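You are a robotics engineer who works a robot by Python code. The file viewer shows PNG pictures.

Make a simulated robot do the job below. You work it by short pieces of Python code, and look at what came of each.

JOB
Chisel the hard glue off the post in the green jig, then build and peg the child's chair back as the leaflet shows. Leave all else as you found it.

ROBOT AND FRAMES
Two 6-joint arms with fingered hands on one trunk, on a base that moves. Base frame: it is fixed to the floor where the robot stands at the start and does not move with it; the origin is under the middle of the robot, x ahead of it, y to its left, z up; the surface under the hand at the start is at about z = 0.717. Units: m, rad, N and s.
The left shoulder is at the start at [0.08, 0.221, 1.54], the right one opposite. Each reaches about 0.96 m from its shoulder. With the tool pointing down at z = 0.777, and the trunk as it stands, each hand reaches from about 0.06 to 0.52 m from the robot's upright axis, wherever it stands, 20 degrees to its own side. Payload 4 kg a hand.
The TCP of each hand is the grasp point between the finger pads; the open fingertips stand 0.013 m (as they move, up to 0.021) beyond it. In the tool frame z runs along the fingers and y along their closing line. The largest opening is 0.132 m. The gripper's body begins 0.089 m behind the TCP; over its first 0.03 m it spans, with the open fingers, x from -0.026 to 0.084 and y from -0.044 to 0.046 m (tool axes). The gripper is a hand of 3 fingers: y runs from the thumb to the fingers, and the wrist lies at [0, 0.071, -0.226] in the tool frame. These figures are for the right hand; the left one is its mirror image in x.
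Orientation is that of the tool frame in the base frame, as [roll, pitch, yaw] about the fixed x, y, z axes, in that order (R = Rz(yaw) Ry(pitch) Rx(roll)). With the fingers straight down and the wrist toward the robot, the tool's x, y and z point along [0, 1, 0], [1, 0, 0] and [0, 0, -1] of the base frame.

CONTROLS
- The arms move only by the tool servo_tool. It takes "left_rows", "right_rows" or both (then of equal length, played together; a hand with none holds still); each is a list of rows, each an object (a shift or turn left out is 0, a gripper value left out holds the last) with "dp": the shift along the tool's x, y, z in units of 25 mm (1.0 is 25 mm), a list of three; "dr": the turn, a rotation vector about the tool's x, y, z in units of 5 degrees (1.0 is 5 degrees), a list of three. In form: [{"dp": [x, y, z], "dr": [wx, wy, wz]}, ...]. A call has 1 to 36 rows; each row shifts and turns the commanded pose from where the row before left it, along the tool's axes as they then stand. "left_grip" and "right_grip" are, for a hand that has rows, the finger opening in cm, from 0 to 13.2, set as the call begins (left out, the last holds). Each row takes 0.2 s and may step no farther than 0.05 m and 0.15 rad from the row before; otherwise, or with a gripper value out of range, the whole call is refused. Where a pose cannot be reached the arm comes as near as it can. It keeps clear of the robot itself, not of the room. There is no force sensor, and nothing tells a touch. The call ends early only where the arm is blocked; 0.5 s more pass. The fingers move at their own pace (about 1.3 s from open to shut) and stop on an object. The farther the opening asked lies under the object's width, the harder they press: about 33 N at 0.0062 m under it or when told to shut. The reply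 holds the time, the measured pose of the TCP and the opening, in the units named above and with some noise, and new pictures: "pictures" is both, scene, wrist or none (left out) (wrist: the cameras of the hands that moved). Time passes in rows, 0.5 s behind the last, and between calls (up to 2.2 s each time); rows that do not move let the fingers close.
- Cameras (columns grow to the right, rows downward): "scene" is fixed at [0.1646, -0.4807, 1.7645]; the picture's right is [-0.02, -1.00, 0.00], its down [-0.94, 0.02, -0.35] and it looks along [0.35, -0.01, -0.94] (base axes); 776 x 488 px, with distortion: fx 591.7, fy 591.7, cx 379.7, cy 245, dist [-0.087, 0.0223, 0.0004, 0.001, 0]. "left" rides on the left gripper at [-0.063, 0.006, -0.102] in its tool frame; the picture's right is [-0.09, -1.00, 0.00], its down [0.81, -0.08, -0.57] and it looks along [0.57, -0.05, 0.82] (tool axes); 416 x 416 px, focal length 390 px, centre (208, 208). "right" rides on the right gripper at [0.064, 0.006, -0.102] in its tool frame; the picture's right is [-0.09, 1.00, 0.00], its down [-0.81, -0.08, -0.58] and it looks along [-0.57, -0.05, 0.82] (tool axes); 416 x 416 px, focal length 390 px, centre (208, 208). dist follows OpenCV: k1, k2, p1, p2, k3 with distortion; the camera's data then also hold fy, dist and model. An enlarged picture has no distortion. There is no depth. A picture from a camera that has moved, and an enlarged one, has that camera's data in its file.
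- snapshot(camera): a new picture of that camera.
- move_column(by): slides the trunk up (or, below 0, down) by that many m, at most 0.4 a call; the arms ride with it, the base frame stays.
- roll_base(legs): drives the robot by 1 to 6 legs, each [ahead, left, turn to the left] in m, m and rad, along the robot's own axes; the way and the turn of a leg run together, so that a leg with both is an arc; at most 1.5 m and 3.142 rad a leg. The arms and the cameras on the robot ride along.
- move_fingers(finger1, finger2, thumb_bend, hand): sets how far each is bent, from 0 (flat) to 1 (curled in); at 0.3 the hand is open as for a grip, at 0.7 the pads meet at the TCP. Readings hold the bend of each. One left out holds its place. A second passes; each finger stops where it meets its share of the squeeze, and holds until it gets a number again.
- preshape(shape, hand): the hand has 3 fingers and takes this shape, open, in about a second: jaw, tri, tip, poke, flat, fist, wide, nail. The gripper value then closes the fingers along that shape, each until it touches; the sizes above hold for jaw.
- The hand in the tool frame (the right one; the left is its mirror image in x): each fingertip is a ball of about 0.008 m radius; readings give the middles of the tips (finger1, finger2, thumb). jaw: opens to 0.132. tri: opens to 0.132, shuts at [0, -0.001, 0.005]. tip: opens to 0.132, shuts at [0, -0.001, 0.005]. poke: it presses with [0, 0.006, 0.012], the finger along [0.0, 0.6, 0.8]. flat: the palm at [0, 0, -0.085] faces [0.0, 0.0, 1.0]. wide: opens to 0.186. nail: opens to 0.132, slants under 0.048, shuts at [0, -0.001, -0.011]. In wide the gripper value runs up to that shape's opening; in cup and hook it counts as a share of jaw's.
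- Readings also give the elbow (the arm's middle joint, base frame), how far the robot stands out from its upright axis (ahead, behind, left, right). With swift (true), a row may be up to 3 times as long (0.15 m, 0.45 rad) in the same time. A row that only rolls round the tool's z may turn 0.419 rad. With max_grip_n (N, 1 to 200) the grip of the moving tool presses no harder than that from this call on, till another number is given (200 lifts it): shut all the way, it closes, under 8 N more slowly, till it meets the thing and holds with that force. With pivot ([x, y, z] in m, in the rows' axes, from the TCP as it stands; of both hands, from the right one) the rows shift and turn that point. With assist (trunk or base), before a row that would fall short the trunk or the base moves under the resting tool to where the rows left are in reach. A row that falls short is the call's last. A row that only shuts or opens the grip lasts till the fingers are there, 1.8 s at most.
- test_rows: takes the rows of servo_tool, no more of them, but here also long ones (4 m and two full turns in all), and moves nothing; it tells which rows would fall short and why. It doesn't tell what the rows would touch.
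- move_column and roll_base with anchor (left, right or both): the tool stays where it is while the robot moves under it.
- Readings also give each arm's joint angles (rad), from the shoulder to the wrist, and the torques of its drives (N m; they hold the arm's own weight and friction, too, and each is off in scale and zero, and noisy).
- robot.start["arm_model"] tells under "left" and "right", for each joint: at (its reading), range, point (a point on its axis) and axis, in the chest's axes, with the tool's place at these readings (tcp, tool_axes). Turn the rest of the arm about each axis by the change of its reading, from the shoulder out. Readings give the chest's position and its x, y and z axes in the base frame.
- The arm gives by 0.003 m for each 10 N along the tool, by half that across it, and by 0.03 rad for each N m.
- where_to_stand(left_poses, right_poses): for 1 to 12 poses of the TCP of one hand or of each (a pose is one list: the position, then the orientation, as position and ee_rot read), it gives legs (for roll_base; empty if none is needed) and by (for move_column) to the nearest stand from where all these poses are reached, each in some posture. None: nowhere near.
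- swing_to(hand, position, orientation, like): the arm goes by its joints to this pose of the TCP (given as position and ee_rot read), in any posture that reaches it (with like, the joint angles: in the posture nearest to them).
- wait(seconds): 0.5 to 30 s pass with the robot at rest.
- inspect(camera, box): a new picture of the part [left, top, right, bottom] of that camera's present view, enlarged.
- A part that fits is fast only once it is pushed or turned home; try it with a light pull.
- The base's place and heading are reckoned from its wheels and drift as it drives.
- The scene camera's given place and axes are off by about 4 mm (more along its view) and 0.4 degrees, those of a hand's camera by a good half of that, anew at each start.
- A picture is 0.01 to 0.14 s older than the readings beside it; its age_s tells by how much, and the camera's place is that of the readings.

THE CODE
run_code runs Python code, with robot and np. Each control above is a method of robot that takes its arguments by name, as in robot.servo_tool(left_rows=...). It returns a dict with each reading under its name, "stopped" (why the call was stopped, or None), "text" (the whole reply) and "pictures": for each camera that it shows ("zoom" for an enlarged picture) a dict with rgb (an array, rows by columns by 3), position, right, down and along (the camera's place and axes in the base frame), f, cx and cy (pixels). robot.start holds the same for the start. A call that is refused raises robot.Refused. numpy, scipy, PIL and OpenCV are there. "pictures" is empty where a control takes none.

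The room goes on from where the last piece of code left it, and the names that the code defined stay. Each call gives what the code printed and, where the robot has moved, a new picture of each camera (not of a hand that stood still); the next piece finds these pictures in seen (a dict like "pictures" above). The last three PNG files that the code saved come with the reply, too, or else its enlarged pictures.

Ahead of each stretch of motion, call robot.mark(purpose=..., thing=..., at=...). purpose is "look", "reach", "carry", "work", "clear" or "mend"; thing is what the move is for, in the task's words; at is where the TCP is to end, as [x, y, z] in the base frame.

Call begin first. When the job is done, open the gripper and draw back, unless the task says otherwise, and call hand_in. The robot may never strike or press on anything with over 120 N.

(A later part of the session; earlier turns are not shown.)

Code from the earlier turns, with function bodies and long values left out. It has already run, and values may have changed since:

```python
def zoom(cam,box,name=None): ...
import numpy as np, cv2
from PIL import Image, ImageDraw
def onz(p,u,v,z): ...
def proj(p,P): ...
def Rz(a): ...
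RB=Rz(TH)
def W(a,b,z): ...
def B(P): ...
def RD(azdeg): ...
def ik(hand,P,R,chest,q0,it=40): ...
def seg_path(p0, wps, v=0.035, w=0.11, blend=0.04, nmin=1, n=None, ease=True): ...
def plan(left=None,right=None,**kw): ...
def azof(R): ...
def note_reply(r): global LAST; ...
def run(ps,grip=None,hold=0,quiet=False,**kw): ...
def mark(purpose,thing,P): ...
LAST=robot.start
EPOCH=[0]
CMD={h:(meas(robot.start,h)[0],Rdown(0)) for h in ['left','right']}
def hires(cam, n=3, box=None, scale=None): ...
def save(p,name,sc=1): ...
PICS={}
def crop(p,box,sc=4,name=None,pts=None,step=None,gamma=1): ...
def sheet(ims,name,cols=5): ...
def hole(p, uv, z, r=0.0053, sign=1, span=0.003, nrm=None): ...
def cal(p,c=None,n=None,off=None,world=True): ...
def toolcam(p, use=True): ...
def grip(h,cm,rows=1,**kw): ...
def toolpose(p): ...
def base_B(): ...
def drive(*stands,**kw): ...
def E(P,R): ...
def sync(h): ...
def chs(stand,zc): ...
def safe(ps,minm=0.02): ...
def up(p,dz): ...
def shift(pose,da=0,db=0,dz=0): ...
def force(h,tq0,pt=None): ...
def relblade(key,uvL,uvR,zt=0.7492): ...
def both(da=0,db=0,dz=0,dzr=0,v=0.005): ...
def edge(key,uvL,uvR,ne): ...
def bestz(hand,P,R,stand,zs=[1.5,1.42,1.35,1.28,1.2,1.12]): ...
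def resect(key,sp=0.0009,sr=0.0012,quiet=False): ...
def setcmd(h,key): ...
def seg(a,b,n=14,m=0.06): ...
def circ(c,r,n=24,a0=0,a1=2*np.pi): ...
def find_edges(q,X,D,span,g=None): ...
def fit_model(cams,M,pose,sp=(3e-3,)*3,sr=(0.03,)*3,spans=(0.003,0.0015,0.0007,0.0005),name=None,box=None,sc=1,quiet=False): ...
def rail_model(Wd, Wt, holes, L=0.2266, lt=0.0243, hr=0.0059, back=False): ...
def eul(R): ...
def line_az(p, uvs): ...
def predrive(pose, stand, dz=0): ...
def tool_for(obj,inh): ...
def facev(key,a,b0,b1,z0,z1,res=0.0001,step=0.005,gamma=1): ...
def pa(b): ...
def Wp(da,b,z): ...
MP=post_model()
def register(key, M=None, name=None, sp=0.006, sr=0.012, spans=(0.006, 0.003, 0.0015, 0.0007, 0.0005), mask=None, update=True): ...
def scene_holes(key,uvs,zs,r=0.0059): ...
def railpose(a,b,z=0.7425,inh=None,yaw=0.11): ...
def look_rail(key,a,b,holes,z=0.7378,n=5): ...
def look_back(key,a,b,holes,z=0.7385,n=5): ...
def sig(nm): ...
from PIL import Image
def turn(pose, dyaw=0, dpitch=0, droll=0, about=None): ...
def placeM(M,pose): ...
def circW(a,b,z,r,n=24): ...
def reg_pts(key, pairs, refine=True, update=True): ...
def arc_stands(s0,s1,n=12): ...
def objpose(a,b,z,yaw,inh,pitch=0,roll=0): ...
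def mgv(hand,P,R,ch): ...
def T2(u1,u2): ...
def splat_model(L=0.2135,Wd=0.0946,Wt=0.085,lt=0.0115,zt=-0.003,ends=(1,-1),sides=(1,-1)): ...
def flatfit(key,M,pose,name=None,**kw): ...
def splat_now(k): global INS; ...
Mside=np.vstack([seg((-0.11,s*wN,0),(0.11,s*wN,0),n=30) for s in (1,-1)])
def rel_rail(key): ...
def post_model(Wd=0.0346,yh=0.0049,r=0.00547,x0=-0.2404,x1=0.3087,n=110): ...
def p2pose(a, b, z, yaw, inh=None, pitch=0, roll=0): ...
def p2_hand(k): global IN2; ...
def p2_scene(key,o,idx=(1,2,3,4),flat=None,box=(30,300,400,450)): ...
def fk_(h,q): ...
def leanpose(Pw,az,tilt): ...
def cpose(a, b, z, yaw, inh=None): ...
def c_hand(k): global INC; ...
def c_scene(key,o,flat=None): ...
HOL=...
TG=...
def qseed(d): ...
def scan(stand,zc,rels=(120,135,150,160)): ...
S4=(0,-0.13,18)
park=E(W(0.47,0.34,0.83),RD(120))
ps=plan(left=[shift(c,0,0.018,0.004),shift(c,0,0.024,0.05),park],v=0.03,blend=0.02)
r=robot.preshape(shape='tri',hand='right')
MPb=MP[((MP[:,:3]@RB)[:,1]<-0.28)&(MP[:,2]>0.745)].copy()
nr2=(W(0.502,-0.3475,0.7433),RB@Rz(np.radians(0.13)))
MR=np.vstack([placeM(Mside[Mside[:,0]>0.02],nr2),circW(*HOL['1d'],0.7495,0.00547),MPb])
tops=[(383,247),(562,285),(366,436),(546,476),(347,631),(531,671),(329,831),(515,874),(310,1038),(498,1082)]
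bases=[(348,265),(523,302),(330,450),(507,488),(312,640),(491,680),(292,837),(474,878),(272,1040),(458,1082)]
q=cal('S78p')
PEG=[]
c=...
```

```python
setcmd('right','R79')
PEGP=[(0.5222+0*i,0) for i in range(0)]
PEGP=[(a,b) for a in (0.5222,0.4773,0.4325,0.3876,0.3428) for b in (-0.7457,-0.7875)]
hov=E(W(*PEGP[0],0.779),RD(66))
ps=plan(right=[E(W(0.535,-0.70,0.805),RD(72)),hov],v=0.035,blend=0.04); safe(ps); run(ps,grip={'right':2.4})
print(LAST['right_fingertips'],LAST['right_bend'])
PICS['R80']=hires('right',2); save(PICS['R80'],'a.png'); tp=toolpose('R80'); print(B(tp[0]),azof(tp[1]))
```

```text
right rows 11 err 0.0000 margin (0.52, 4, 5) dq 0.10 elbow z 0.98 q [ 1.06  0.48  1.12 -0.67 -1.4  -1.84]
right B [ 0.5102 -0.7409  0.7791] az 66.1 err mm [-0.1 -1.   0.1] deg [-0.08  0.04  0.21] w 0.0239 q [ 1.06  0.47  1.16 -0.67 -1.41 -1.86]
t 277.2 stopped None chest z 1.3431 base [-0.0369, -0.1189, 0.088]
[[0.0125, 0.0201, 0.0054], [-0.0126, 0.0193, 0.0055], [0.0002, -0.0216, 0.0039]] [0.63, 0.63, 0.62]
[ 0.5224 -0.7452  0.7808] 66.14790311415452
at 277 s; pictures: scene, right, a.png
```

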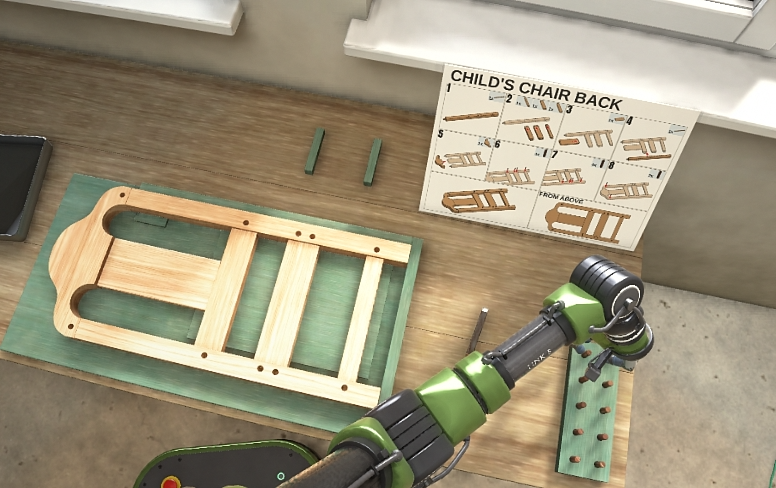

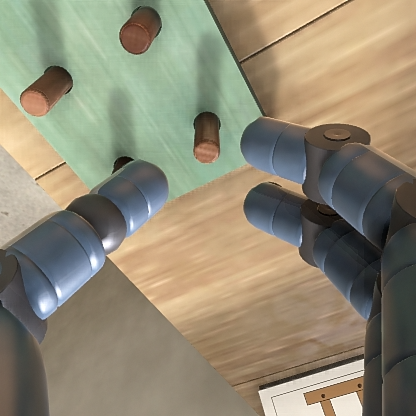

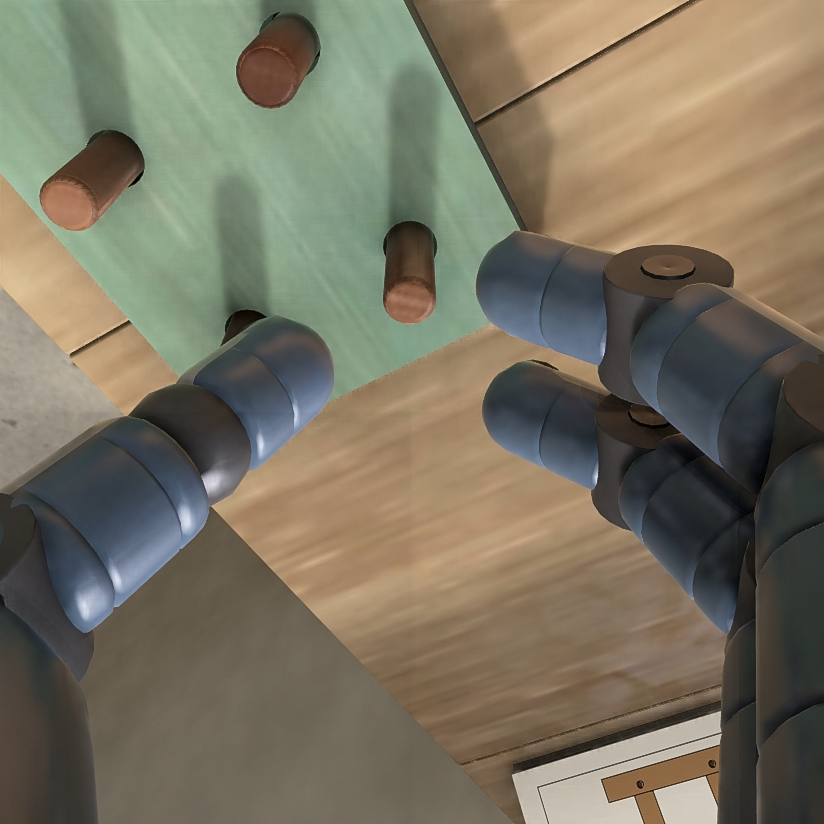

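```python
qs=cal('S78p'); qr=cal('R80')
for nm,u1,u2 in [('top0',tops[0],(409,300)),('top2',tops[2],(268,75)),('top3',tops[3],(68,204)),('base0',bases[0],(410,244)),('base2',bases[2],(290,40)),('base3',bases[3],(115,158))]: print(nm,T2(u1,u2))
p=hires('right',3,box=(170,90,240,180)) ; print(p['rgb'].shape)
z=zoom('right',(165,95,245,175)); z['cam']='right'; z['epoch']=EPOCH[0]
crop(PICS['R80'],(370,205,450,335),sc=7).save('a.png')
ql=cal('L58'); crop(PICS['L65'],(400,50,560,210),sc=5,gamma=0.6).save('b.png')
```

```text
top0 (array([ 0.5209, -0.7443,  0.7591]), ([0.00016094513245607094, 0.00016094513245611095],))
top2 (array([ 0.4793, -0.7485,  0.7451]), ([0.0003100133242957691, 0.0003100133242956364],))
top3 (array([ 0.4784, -0.7888,  0.7515]), ([0.0008178382857062299, 0.0008178382857061379],))
base0 (array([ 0.5211, -0.7444,  0.7335]), ([9.593293289925729e-05, 9.593293289941373e-05],))
base2 (array([ 0.4778, -0.7459,  0.7273]), ([0.0003684103488535901, 0.00036841034885355347],))
base3 (array([ 0.4788, -0.7896,  0.724 ]), ([0.00046589516800808875, 0.0004658951680080722],))
(416, 416, 3)
at 277 s; pictures: a.png, b.png
```

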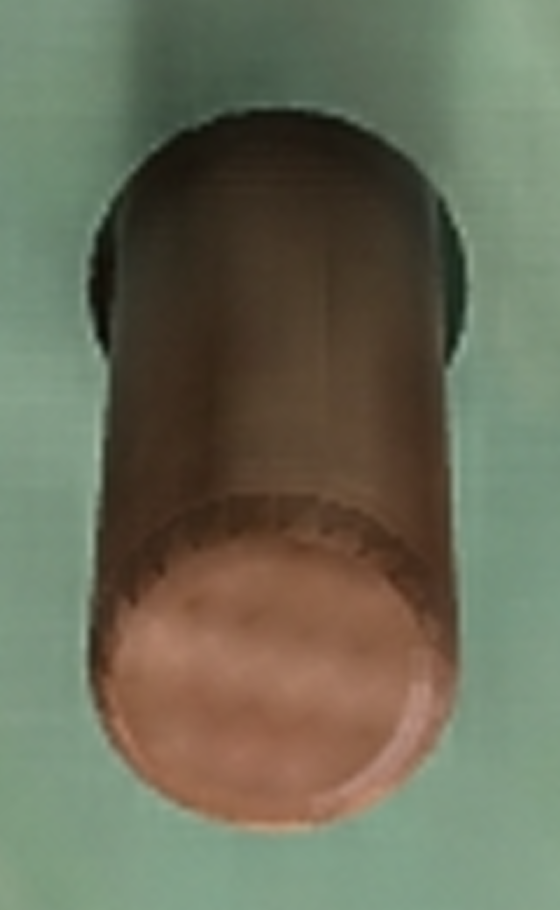

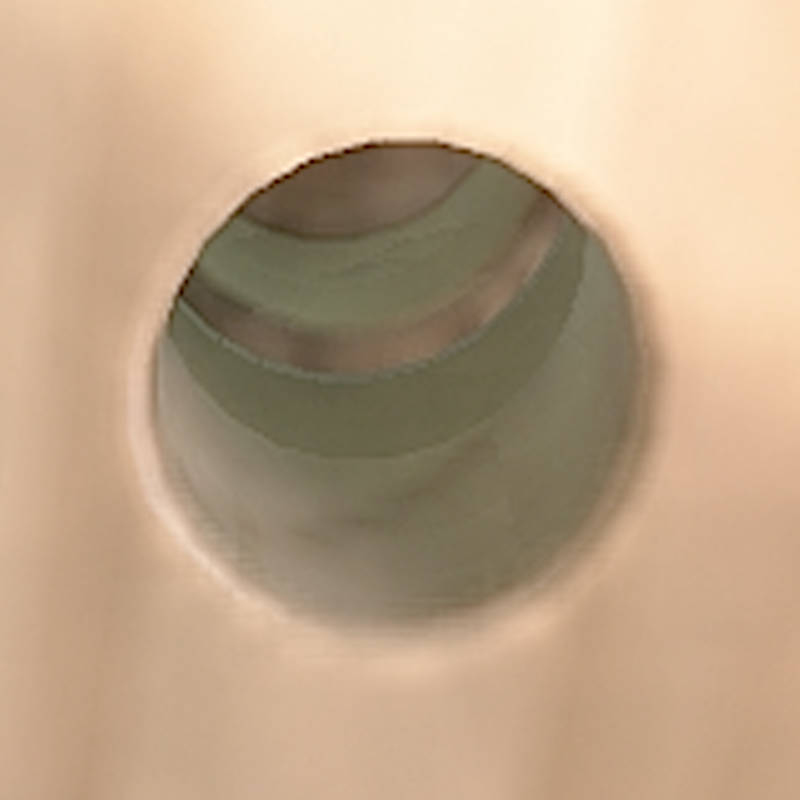

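```python
sheet([crop(PICS['R80'],(225,0,335,120),sc=6),crop(PICS['R80'],(30,120,150,240),sc=6)],'a.png',2)
for z in (0.753,0.755,0.757):
    X=[B(onz(qr,*u,z)) for u in [(409.3,299.3),(268,75),(68,204)]]; S=[B(onz(qs,*tops[i],z)) for i in (0,2,3)]
    print(z,[np.linalg.norm(X[i]-X[j]).round(4) for i,j in ((0,1),(1,2),(0,2))],[np.linalg.norm(S[i]-S[j]).round(4) for i,j in ((0,1),(1,2),(0,2))],X[0],'r',((W(*X[0])-qr['position'])@qr['along']*26.45/qr['f']).round(5))
for z in (0.726,0.728,0.730):
    X=[B(onz(qr,*u,z)) for u in [(409.8,245.5),(290,40),(115,158)]]; S=[B(onz(qs,*bases[i],z)) for i in (0,2,3)]
    print(z,[np.linalg.norm(X[i]-X[j]).round(4) for i,j in ((0,1),(1,2),(0,2))],[np.linalg.norm(S[i]-S[j]).round(4) for i,j in ((0,1),(1,2),(0,2))],X[0],'r',((W(*X[0])-qr['position'])@qr['along']*27/qr['f']).round(5))
```

```text
0.753 [np.float64(0.0449), np.float64(0.0423), np.float64(0.0616)] [np.float64(0.0448), np.float64(0.0416), np.float64(0.0614)] [ 0.5236 -0.7458  0.753 ] r 0.00492
0.755 [np.float64(0.0442), np.float64(0.0416), np.float64(0.0607)] [np.float64(0.0448), np.float64(0.0415), np.float64(0.0613)] [ 0.5227 -0.7454  0.755 ] r 0.00485
0.757 [np.float64(0.0435), np.float64(0.041), np.float64(0.0597)] [np.float64(0.0447), np.float64(0.0414), np.float64(0.0612)] [ 0.5218 -0.7449  0.757 ] r 0.00477
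0.726 [np.float64(0.0461), np.float64(0.0431), np.float64(0.0623)] [np.float64(0.045), np.float64(0.0419), np.float64(0.0614)] [ 0.5242 -0.7462  0.726 ] r 0.00582
0.728 [np.float64(0.0455), np.float64(0.0426), np.float64(0.0615)] [np.float64(0.0449), np.float64(0.0418), np.float64(0.0613)] [ 0.5235 -0.7458  0.728 ] r 0.00574
0.73 [np.float64(0.0449), np.float64(0.042), np.float64(0.0607)] [np.float64(0.0448), np.float64(0.0418), np.float64(0.0612)] [ 0.5228 -0.7454  0.73  ] r 0.00567
at 277 s; pictures: a.png
```

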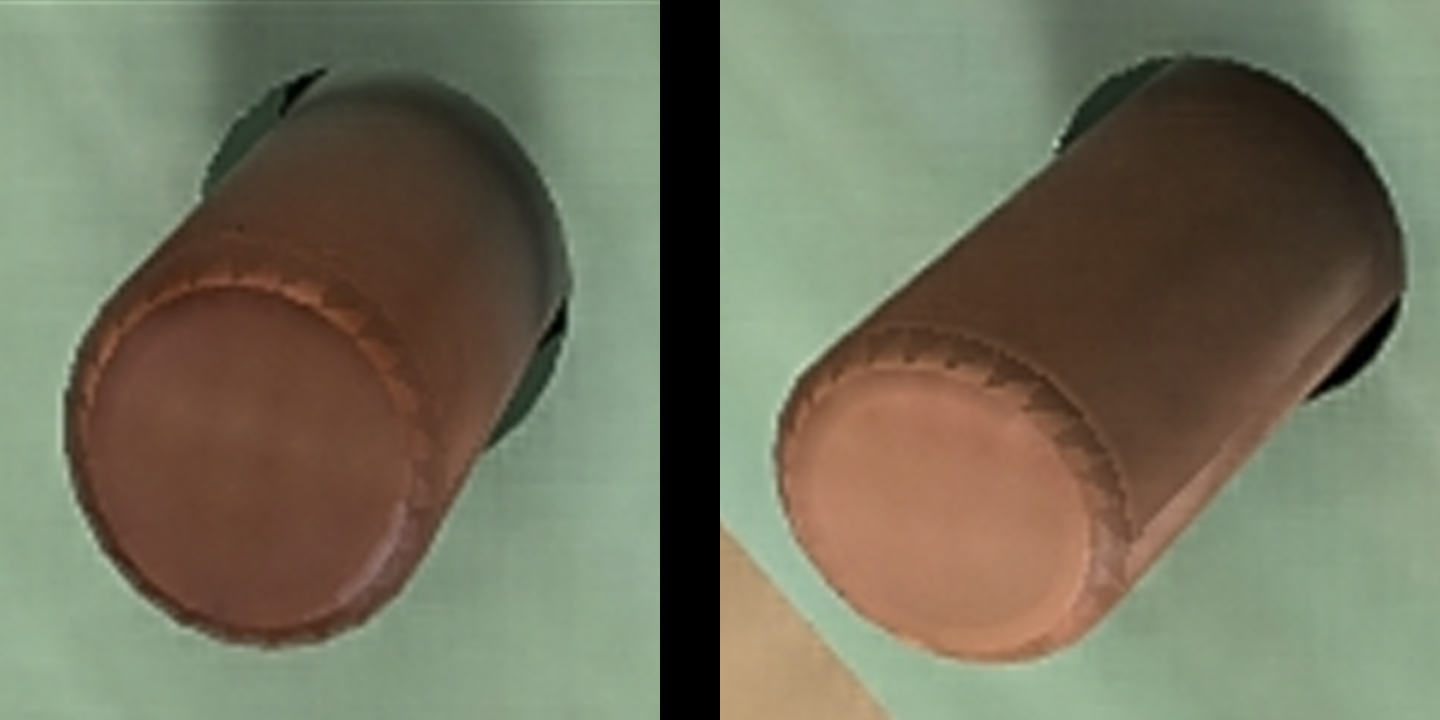

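```python
tp=toolpose('R80'); I=Image.fromarray(PICS['R80']['rgb']); d=ImageDraw.Draw(I)
for f in LAST['right_fingertips']:
    X=tp[0]+tp[1]@np.array(f); uv=proj(qr,X[None])[0]; rr=0.008*qr['f']/((X-qr['position'])@qr['along']); d.ellipse([uv[0]-rr,uv[1]-rr,uv[0]+rr,uv[1]+rr],outline=(255,0,0))
I.crop((200,180,650,520)).resize((1350,1020),Image.LANCZOS).save('a.png')
print(tp[1].T@(W(0.5233,-0.7457,0.7545)-tp[0]))
```

```text
[-0.001  -0.      0.0263]
at 277 s; pictures: a.png
```

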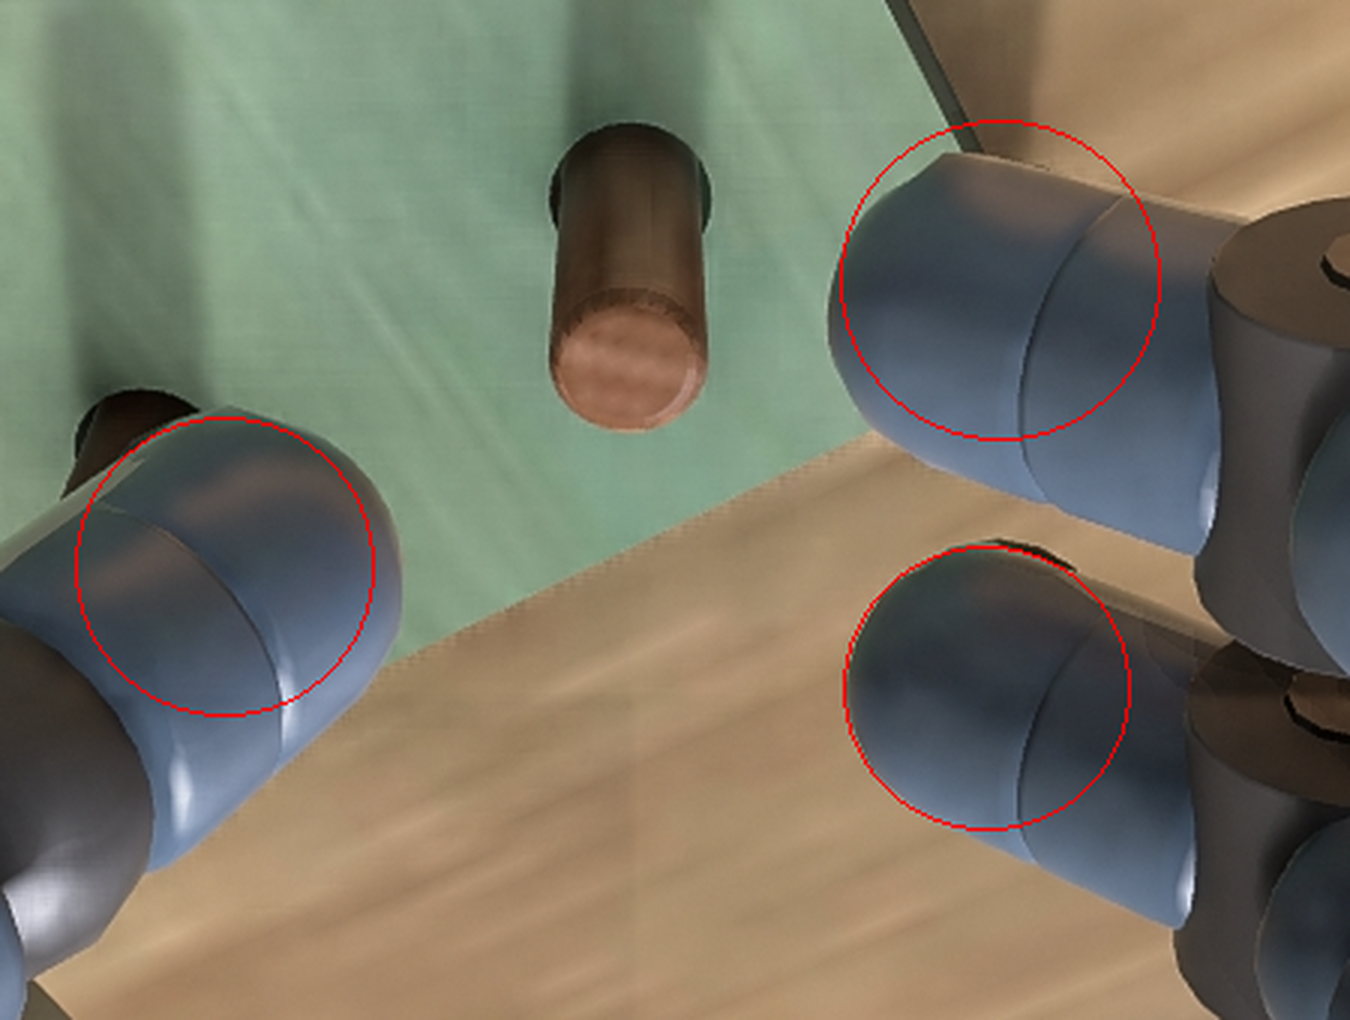

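```python
def tshift(pose,d): return (pose[0]+pose[1]@np.array(d,float),pose[1])
t=tshift(CMD['right'],(-0.001,-0.003,0.0283))
ps=plan(right=[t],v=0.012); safe(ps); run(ps)
PICS['R81']=hires('right',2); tp=toolpose('R81'); print(B(tp[0]),tp[1].T@(W(0.5233,-0.7457,0.7545)-tp[0]))
save(PICS['R81'],'a.png')
```

```text
right rows 4 err 0.0000 margin (0.62, 4, 0) dq 0.06 elbow z 1.03 q [ 1.06  0.5   1.01 -0.68 -1.32 -1.78]
right B [ 0.5076 -0.7423  0.7529] az 66.1 err mm [-2.3  0.7  2.2] deg [-0.08  0.04  0.21] w 0.0239 q [ 1.07  0.48  1.06 -0.68 -1.33 -1.8 ]
t 278.4 stopped None chest z 1.3431 base [-0.0368, -0.1189, 0.088]
[ 0.5214 -0.7483  0.7533] [-0.0007  0.0031 -0.0012]
at 278 s; pictures: scene, right, a.png
```

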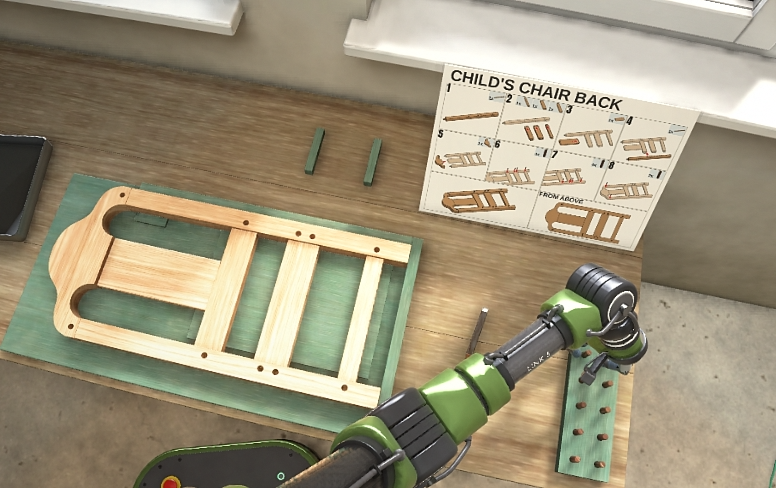

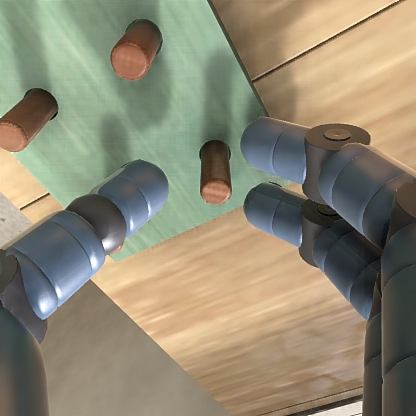

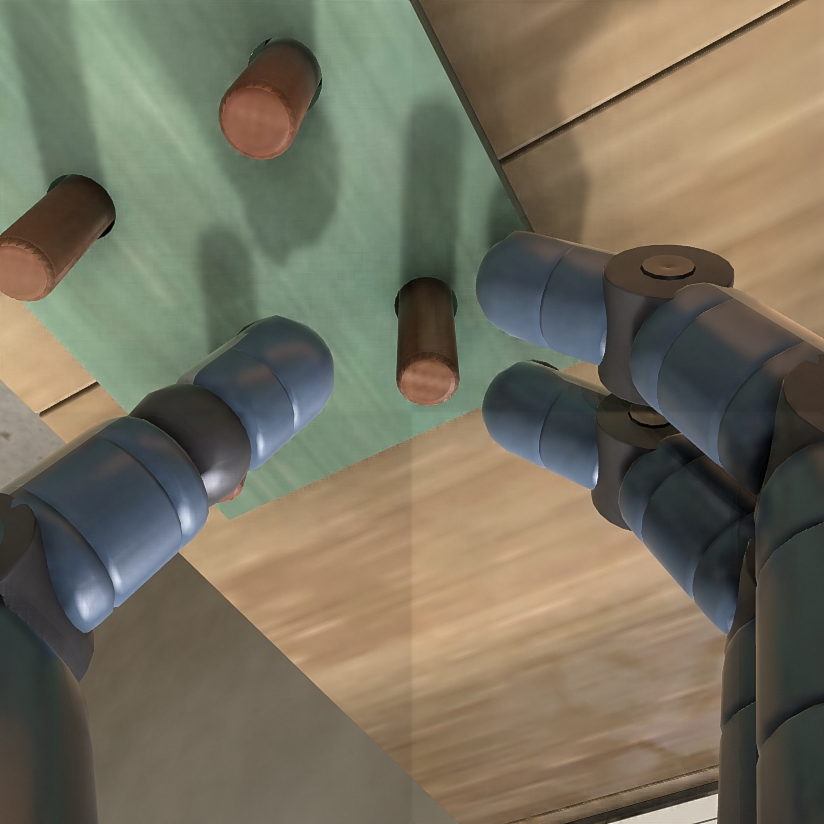

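```python
grip('right',0,max_grip_n=8)
print(LAST['right_fingertips'],LAST['right_bend'])
PICS['R82']=hires('right',2); crop(PICS['R82'],(250,200,650,520),sc=3).save('a.png')
```

```text
right B [ 0.5076 -0.7424  0.7524] az 66.1 err mm [-2.4  0.6  1.7] deg [-0.08  0.04  0.21] w 0.0001 q [ 1.07  0.48  1.06 -0.68 -1.33 -1.8 ]
t 280.1 stopped None chest z 1.343 base [-0.0369, -0.1189, 0.088]
[[0.012, 0.0058, 0.0035], [-0.0117, 0.0036, 0.0038], [-0.0008, -0.0044, 0.0022]] [0.71, 0.72, 0.7]
at 280 s; pictures: scene, right, a.png
```

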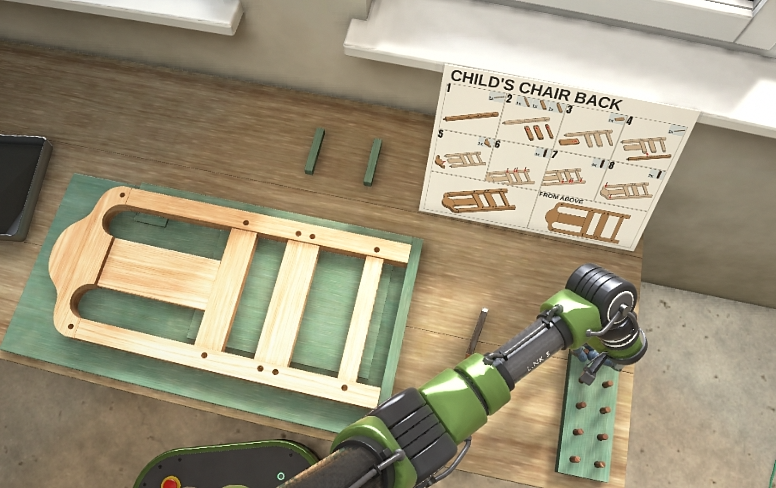

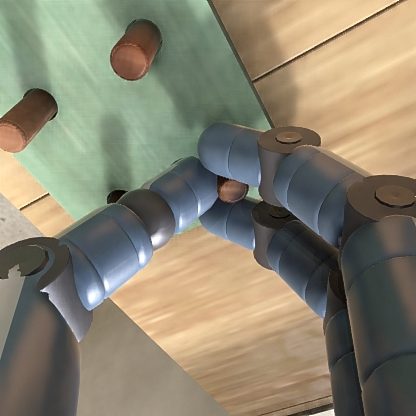

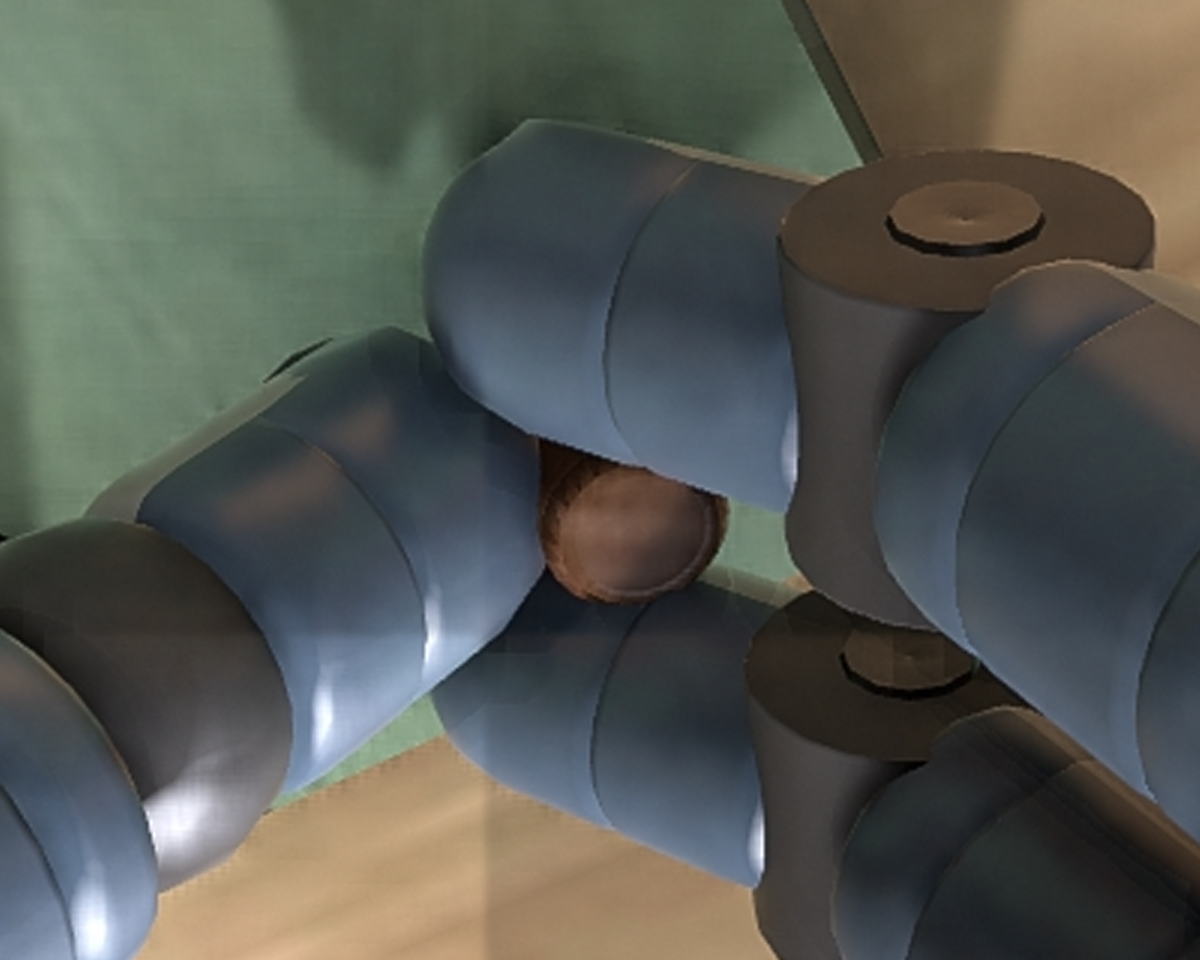

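```python
mark('mend','peg',CMD['right'][0])
c=CMD['right']; t=tshift(c,(0.0053,0.003,0))
ps={'right':[c,c,c]+seg_path(c,[t],n=3)}; run(ps,grip={'right':2.4})
PICS['R83']=hires('right',2); tp=toolpose('R83'); print(B(tp[0]),tp[1].T@(W(0.5233,-0.7457,0.7545)-tp[0]),LAST['right_fingertips'],LAST['right_bend'])
crop(PICS['R83'],(250,200,650,520),sc=3).save('a.png')
```

```text
right B [ 0.504  -0.7367  0.7517] az 66.1 err mm [-2.3  1.4  1. ] deg [-0.08  0.04  0.21] w 0.0254 q [ 1.06  0.46  1.1  -0.68 -1.35 -1.81]
t 282.4 stopped None chest z 1.3431 base [-0.0369, -0.1189, 0.088]
[ 0.5169 -0.7429  0.7519] [-0.0069  0.     -0.0026] [[0.0123, 0.0195, 0.0047], [-0.0115, 0.0199, 0.0052], [0.0006, -0.0209, 0.0037]] [0.63, 0.63, 0.62]
at 282 s; pictures: scene, right, a.png
```

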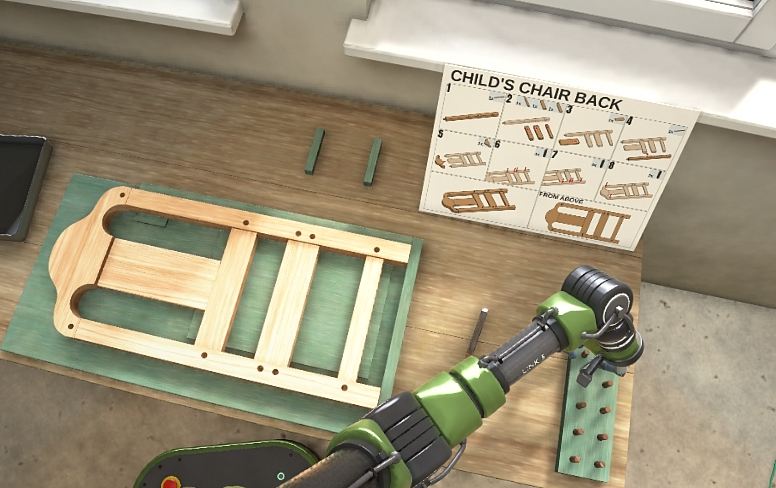

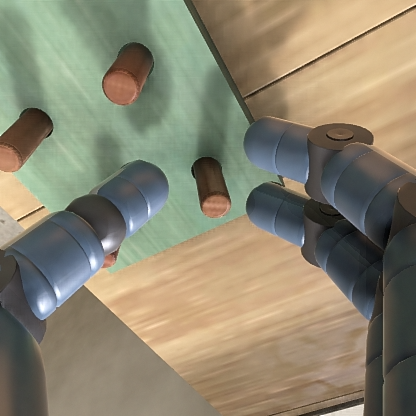

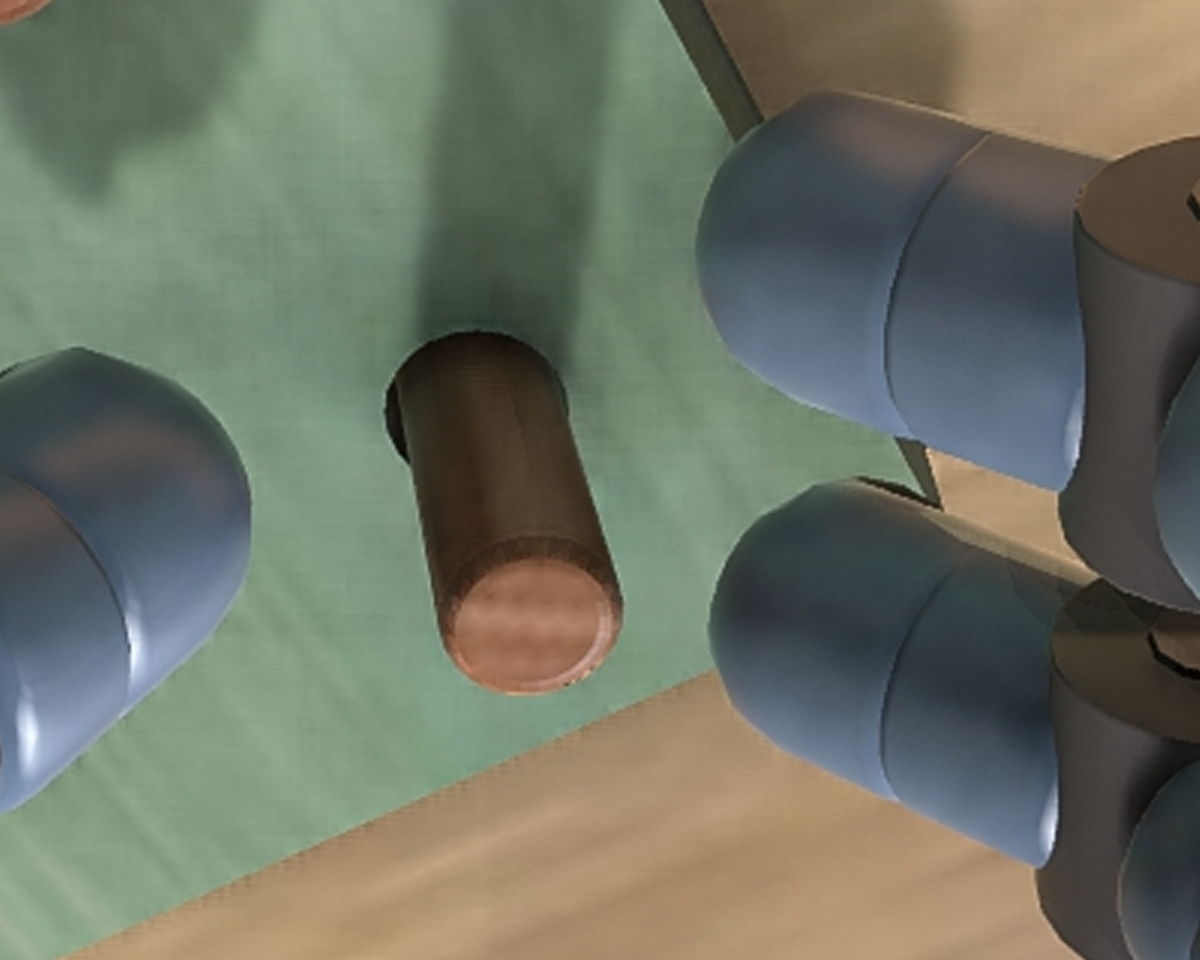

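```python
def fingers(**kw):
    r=robot.move_fingers(hand='right',**kw); note_reply(r); print('tips',LAST['right_fingertips'],'bend',LAST['right_bend'],'stopped',r['stopped'],'t',r['t']); return r
fingers(finger2=0.72,thumb_bend=0.72)
PICS['R84']=hires('right',2); crop(PICS['R84'],(250,200,650,520),sc=3).save('a.png')
```

```text
tips [[0.0123, 0.0195, 0.0047], [-0.0121, 0.0121, 0.0048], [0.0003, -0.007, 0.003]] bend [0.63, 0.68, 0.72] stopped None t 283.7
at 284 s; pictures: scene, right, a.png
```

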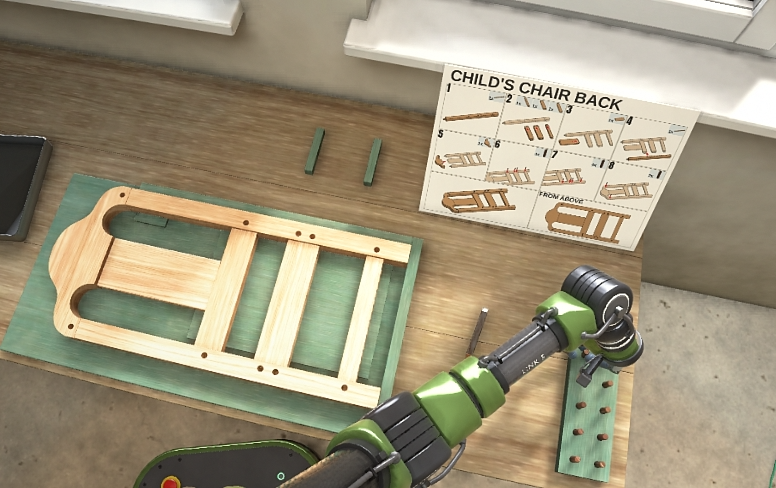

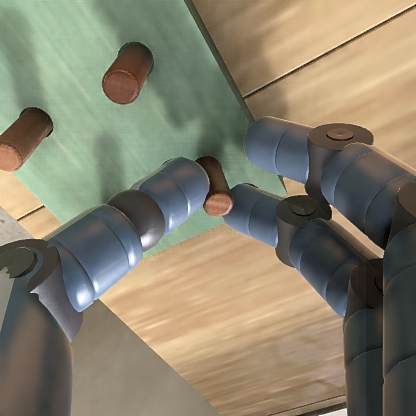

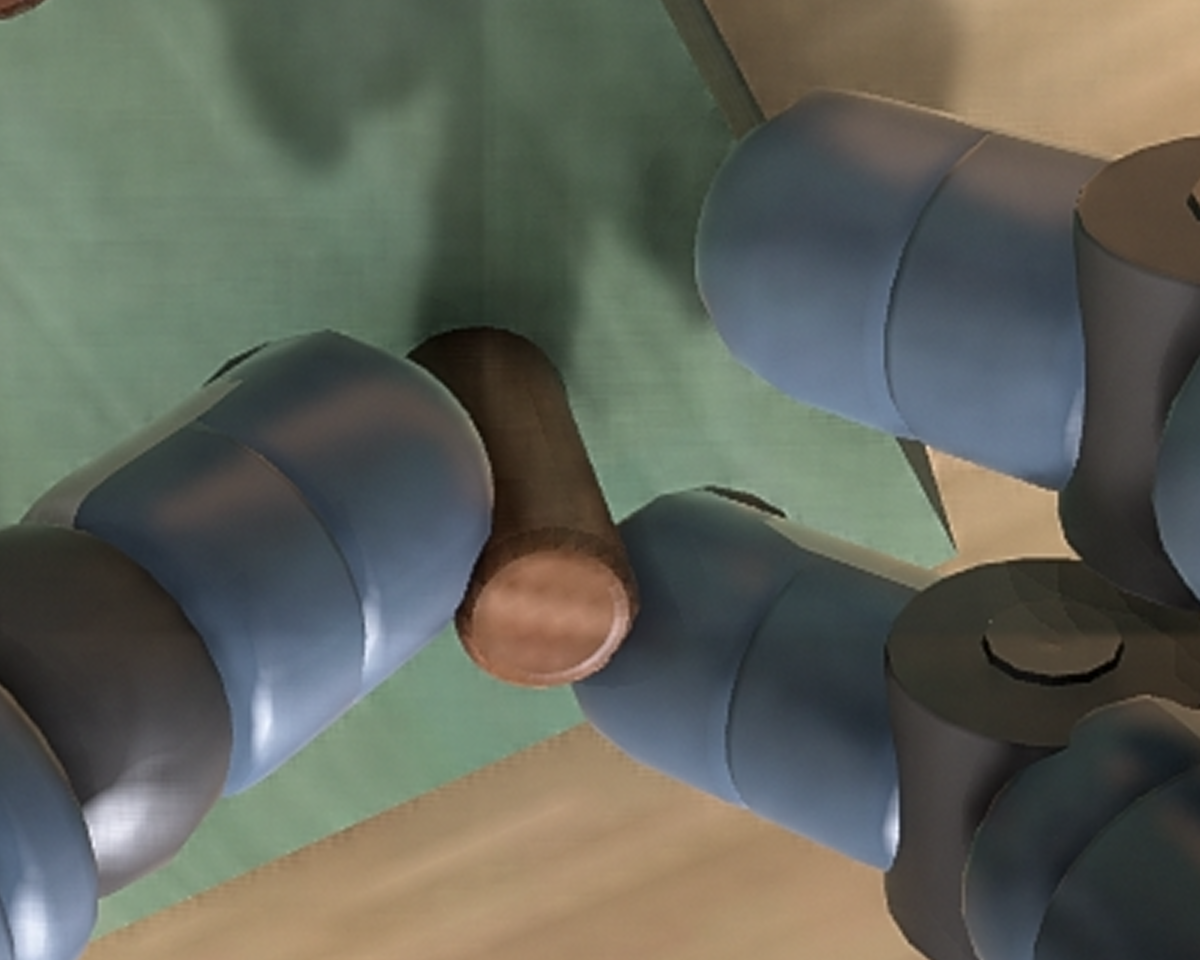

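```python
c=CMD['right']; t1=tshift(c,(0,-0.0035,-0.003)); t2=up(t1,0.04)
mark('carry','peg',W(*HOL['1a'],0.76))
ps=plan(right=[t1,t2],v=0.01,blend=0.004); safe(ps); run(ps)
print(LAST['right_fingertips'],LAST['right_bend'])
PICS['R85']=hires('right',2); crop(PICS['R85'],(250,150,650,470),sc=3).save('a.png')
PICS['S85']=hires('scene',6,box=(560,320,660,400)); save(PICS['S85'],'b.png')
```

```text
right rows 6 err 0.0000 margin (0.57, 4, 5) dq 0.05 elbow z 1.03 q [ 1.07  0.47  1.18 -0.66 -1.43 -1.88]
right B [ 0.5015 -0.7394  0.7931] az 66.1 err mm [-3.4  1.9 -0.6] deg [-0.08  0.04  0.21] w 0.0128 q [ 1.07  0.45  1.23 -0.66 -1.44 -1.89]
t 285.4 stopped None chest z 1.3431 base [-0.0369, -0.1189, 0.088]
[[0.0123, 0.0195, 0.0047], [-0.0121, 0.0121, 0.0048], [0.0006, -0.0049, 0.0024]] [0.63, 0.67, 0.73]
at 285 s; pictures: scene, right, a.png, b.png
```

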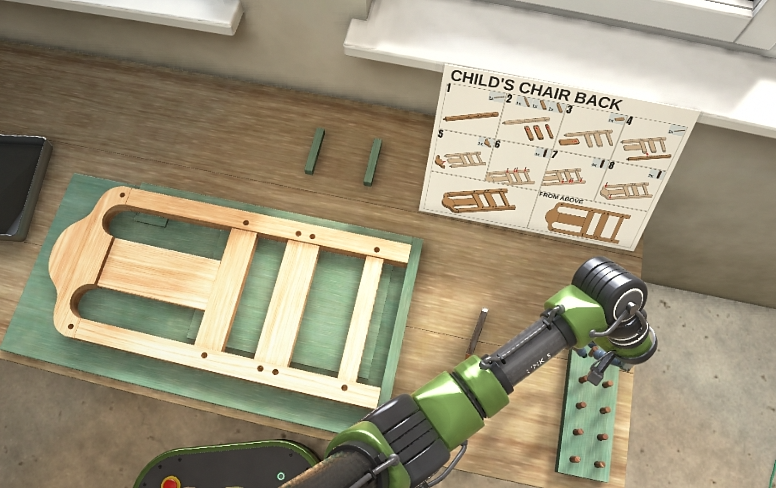

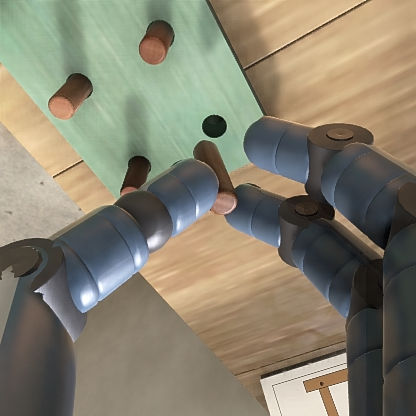

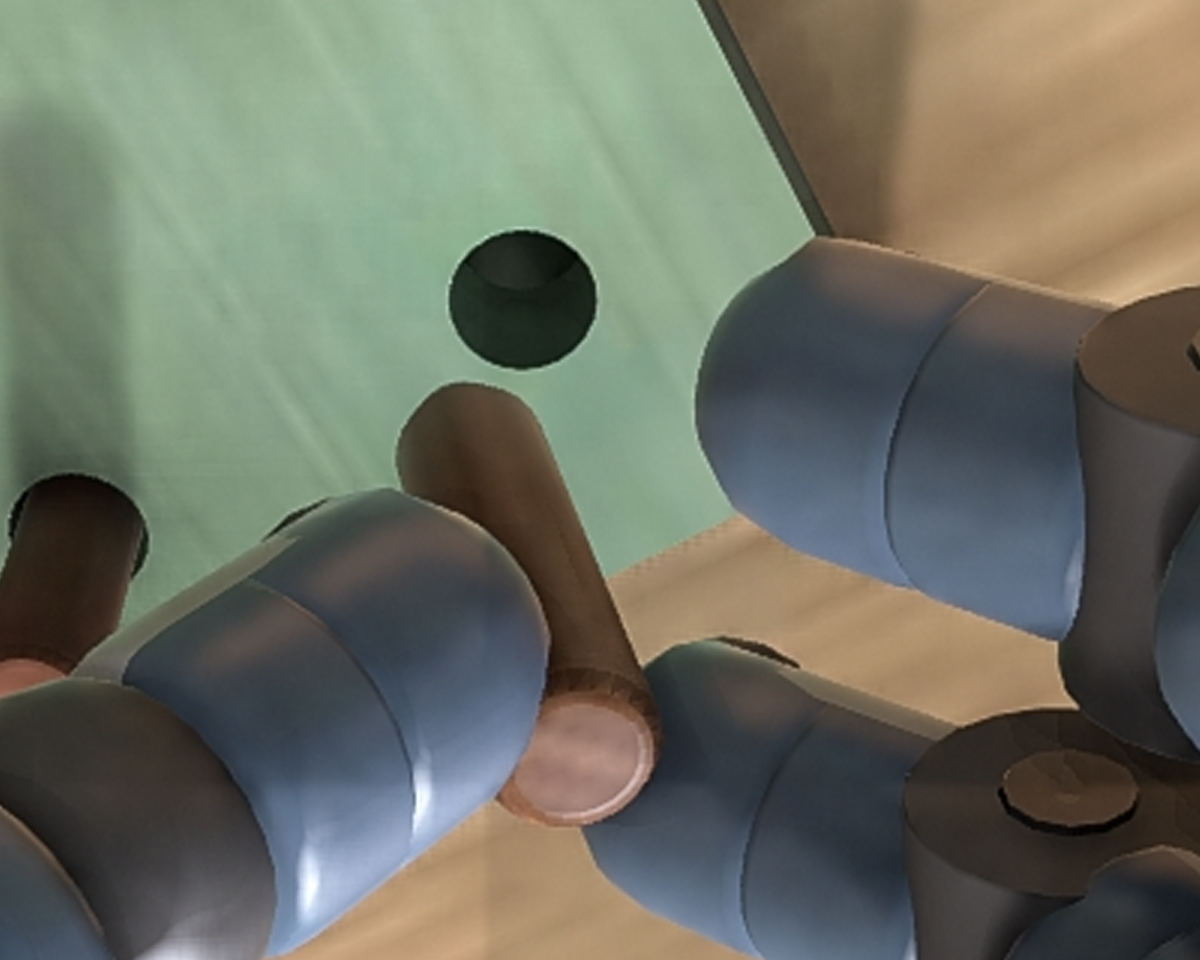

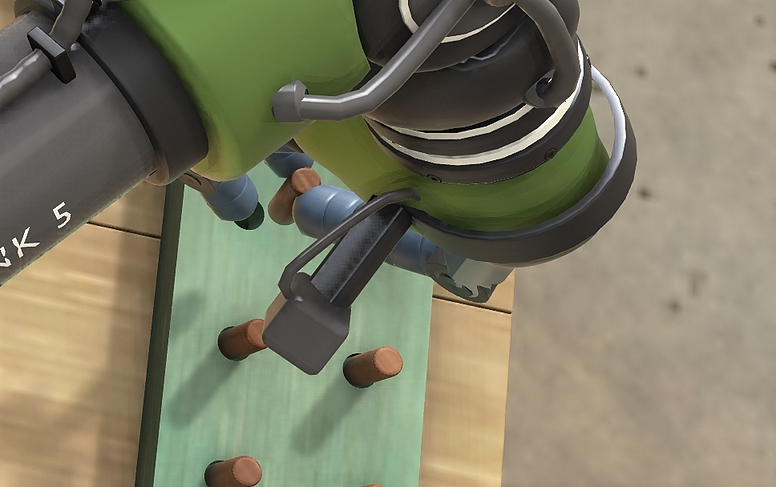

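```python
PICS['R85z']=hires('right',6,box=(175,105,255,225),scale=6) if False else None
z=robot.inspect(camera='right',box=[165,110,275,220])['pictures']['zoom']; z['cam']='right'; z['epoch']=EPOCH[0]; PICS['R85z']=z; print(z['rgb'].shape,z['f'])
def zpic(cam,box,n=2):
    # one sharp picture of a small box, made of n x n tiles
    return hires(cam,n,box=box)
q=cal('R85')
c,rr,e,_=hole(q,(424,250),0.729,r=0.0057); Cs=onz(q,*c,0.729); print(B(Cs),rr)
for d in (0.015,0.016,0.017,0.018):
    th=np.linspace(0,2*np.pi,100); uv=proj(q,Cs+np.c_[rr*np.cos(th),rr*np.sin(th),-d+0*th]); print(d,(uv[:,1].max()-150)*3)
PICS['R85h']=hires('right',6); crop(PICS['R85h'],(1100,780,1500,1320),sc=2).save('a.png'); print(PICS['R85h']['rgb'].shape)
```

```text
(416, 416, 3) 1472.9
[ 0.5233 -0.7454  0.729 ] 0.005619585803798081
0.015 291.6062353330094
0.016 286.81152921097197
0.017 282.05739886938613
0.018 277.34333141229945
(2437, 2437, 3)
at 285 s; pictures: a.png
```

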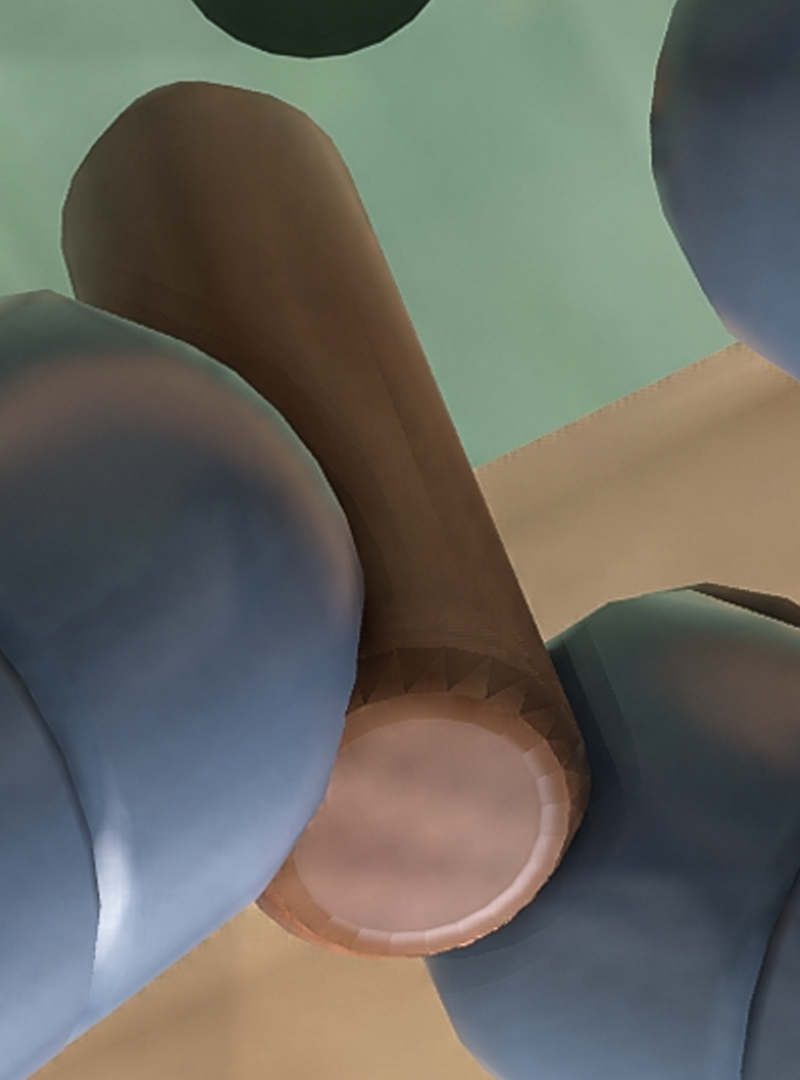

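```python
from scipy.spatial import ConvexHull
from scipy.optimize import least_squares
from scipy.ndimage import map_coordinates
PL=0.0408; PROF=[(0,0.0040),(0.0015,0.0049),(PL-0.0022,0.0049),(PL,0.0038)]
def peg_axis(x): 
    d=np.array([x[3],x[4],1.0]); return x[:3],d/np.linalg.norm(d)
def peg_hull(tc,x,prof=None):
    T,d=peg_axis(x); e1=np.cross(d,[0,1,0]); e1/=np.linalg.norm(e1); e2=np.cross(d,e1); th=np.linspace(0,2*np.pi,72,endpoint=False)
    X=np.vstack([T+s*d+r*(np.outer(np.cos(th),e1)+np.outer(np.sin(th),e2)) for s,r in (prof or PROF)]); uv=proj(tc,X); h=ConvexHull(uv); return uv[h.vertices],h.equations
def hull_pts(V,step):
    Vc=np.vstack([V,V[:1]]); s=np.r_[0,np.cumsum(np.linalg.norm(np.diff(Vc,axis=0),axis=1))]; t=np.arange(0,s[-1],step)
    f=lambda t: np.c_[np.interp(t%s[-1],s,Vc[:,0]),np.interp(t%s[-1],s,Vc[:,1])]
    P=f(t); D=f(t+2)-f(t-2); D/=np.linalg.norm(D,axis=1)[:,None]; return P,np.c_[D[:,1],-D[:,0]]
def peg_fit(key,x0,tips=None,spans=(0.0015,0.0008,0.0004,0.0003),name=None,prof=None,quiet=False):
    q=cal(key); tc=toolcam(q); tc=dict(tc); g=cv2.GaussianBlur(np.sqrt(q['rgb'].astype(np.float32)+4),(0,0),1.0); pxm=q['f']/0.135
    th=np.array((tips or LAST['right_fingertips'])[2]); ut=proj(tc,th[None])[0]; rt=0.0105*q['f']/((th-tc['position'])@tc['along']); x=np.array(x0,float)
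    ul=proj(tc,(th+np.array([0,-0.012,-0.007]))[None])[0]
    for sp in spans:
        V,_=peg_hull(tc,x,prof); P,N=hull_pts(V,pxm*0.0004)
        keep=(np.linalg.norm(P-ut,axis=1)>rt)&(np.linalg.norm(P-ul,axis=1)>rt); P,N=P[keep],N[keep]
        s=np.arange(-sp*pxm,sp*pxm,0.5); S=P[:,None]+s[None,:,None]*N[:,None]
        G=np.stack([map_coordinates(g[...,c],[S[...,1],S[...,0]],order=1,mode='nearest') for c in range(3)],-1); dG=np.linalg.norm(np.gradient(G,axis=1),axis=-1)
        k=(dG*np.exp(-(s/(sp*pxm))**2)).argmax(1); st=dG[np.arange(len(k)),k]; Q=P+s[k][:,None]*N; w=np.clip(st/0.15,0,1)
        def res(y):
            _,eq=peg_hull(tc,y,prof); dist=(Q@eq[:,:2].T+eq[:,2]).max(1)/pxm
            return np.r_[w*dist/0.0001,(y[:3]-np.array(x0[:3]))/0.004,(y[3:]-np.array(x0[3:]))/0.3]
        r=least_squares(res,x,loss='soft_l1',x_scale=[1e-3]*3+[0.02]*2,diff_step=None); x=r.x
    T,d=peg_axis(x); err=np.abs(r.fun[:len(Q)])*0.1
    if not quiet: print('peg top',(T*1000).round(1),'tip',((T+PL*d)*1000).round(1),'tilt',np.degrees(np.arctan(x[3:])).round(1),'med %.2f p90 %.2f mm'%(np.median(err),np.percentile(err,90)),len(Q))
    if name:
        V,_=peg_hull(tc,x,prof); I=Image.fromarray(q['rgb']); dr=ImageDraw.Draw(I)
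        for p in hull_pts(V,pxm*0.0006)[0]: dr.ellipse([p[0]-1,p[1]-1,p[0]+1,p[1]+1],fill=(0,255,0))
        I.save(name)
    return x
PBOX=(150,105,290,245)
PICS['R85p']=hires('right',4,box=PBOX); print(PICS['R85p']['rgb'].shape)
xp=peg_fit('R85p',[-0.006,0.0052,-0.002,0.0,-0.17],spans=(0.003,0.0015,0.0008,0.0004,0.0003),name='a.png')
```

```text
(809, 809, 3)
peg top [-3.5  4.8 -4.1] tip [-4.9 -1.2 36.3] tilt [-2.1 -8.4] med 0.02 p90 0.08 mm 109
at 285 s; pictures: a.png
```

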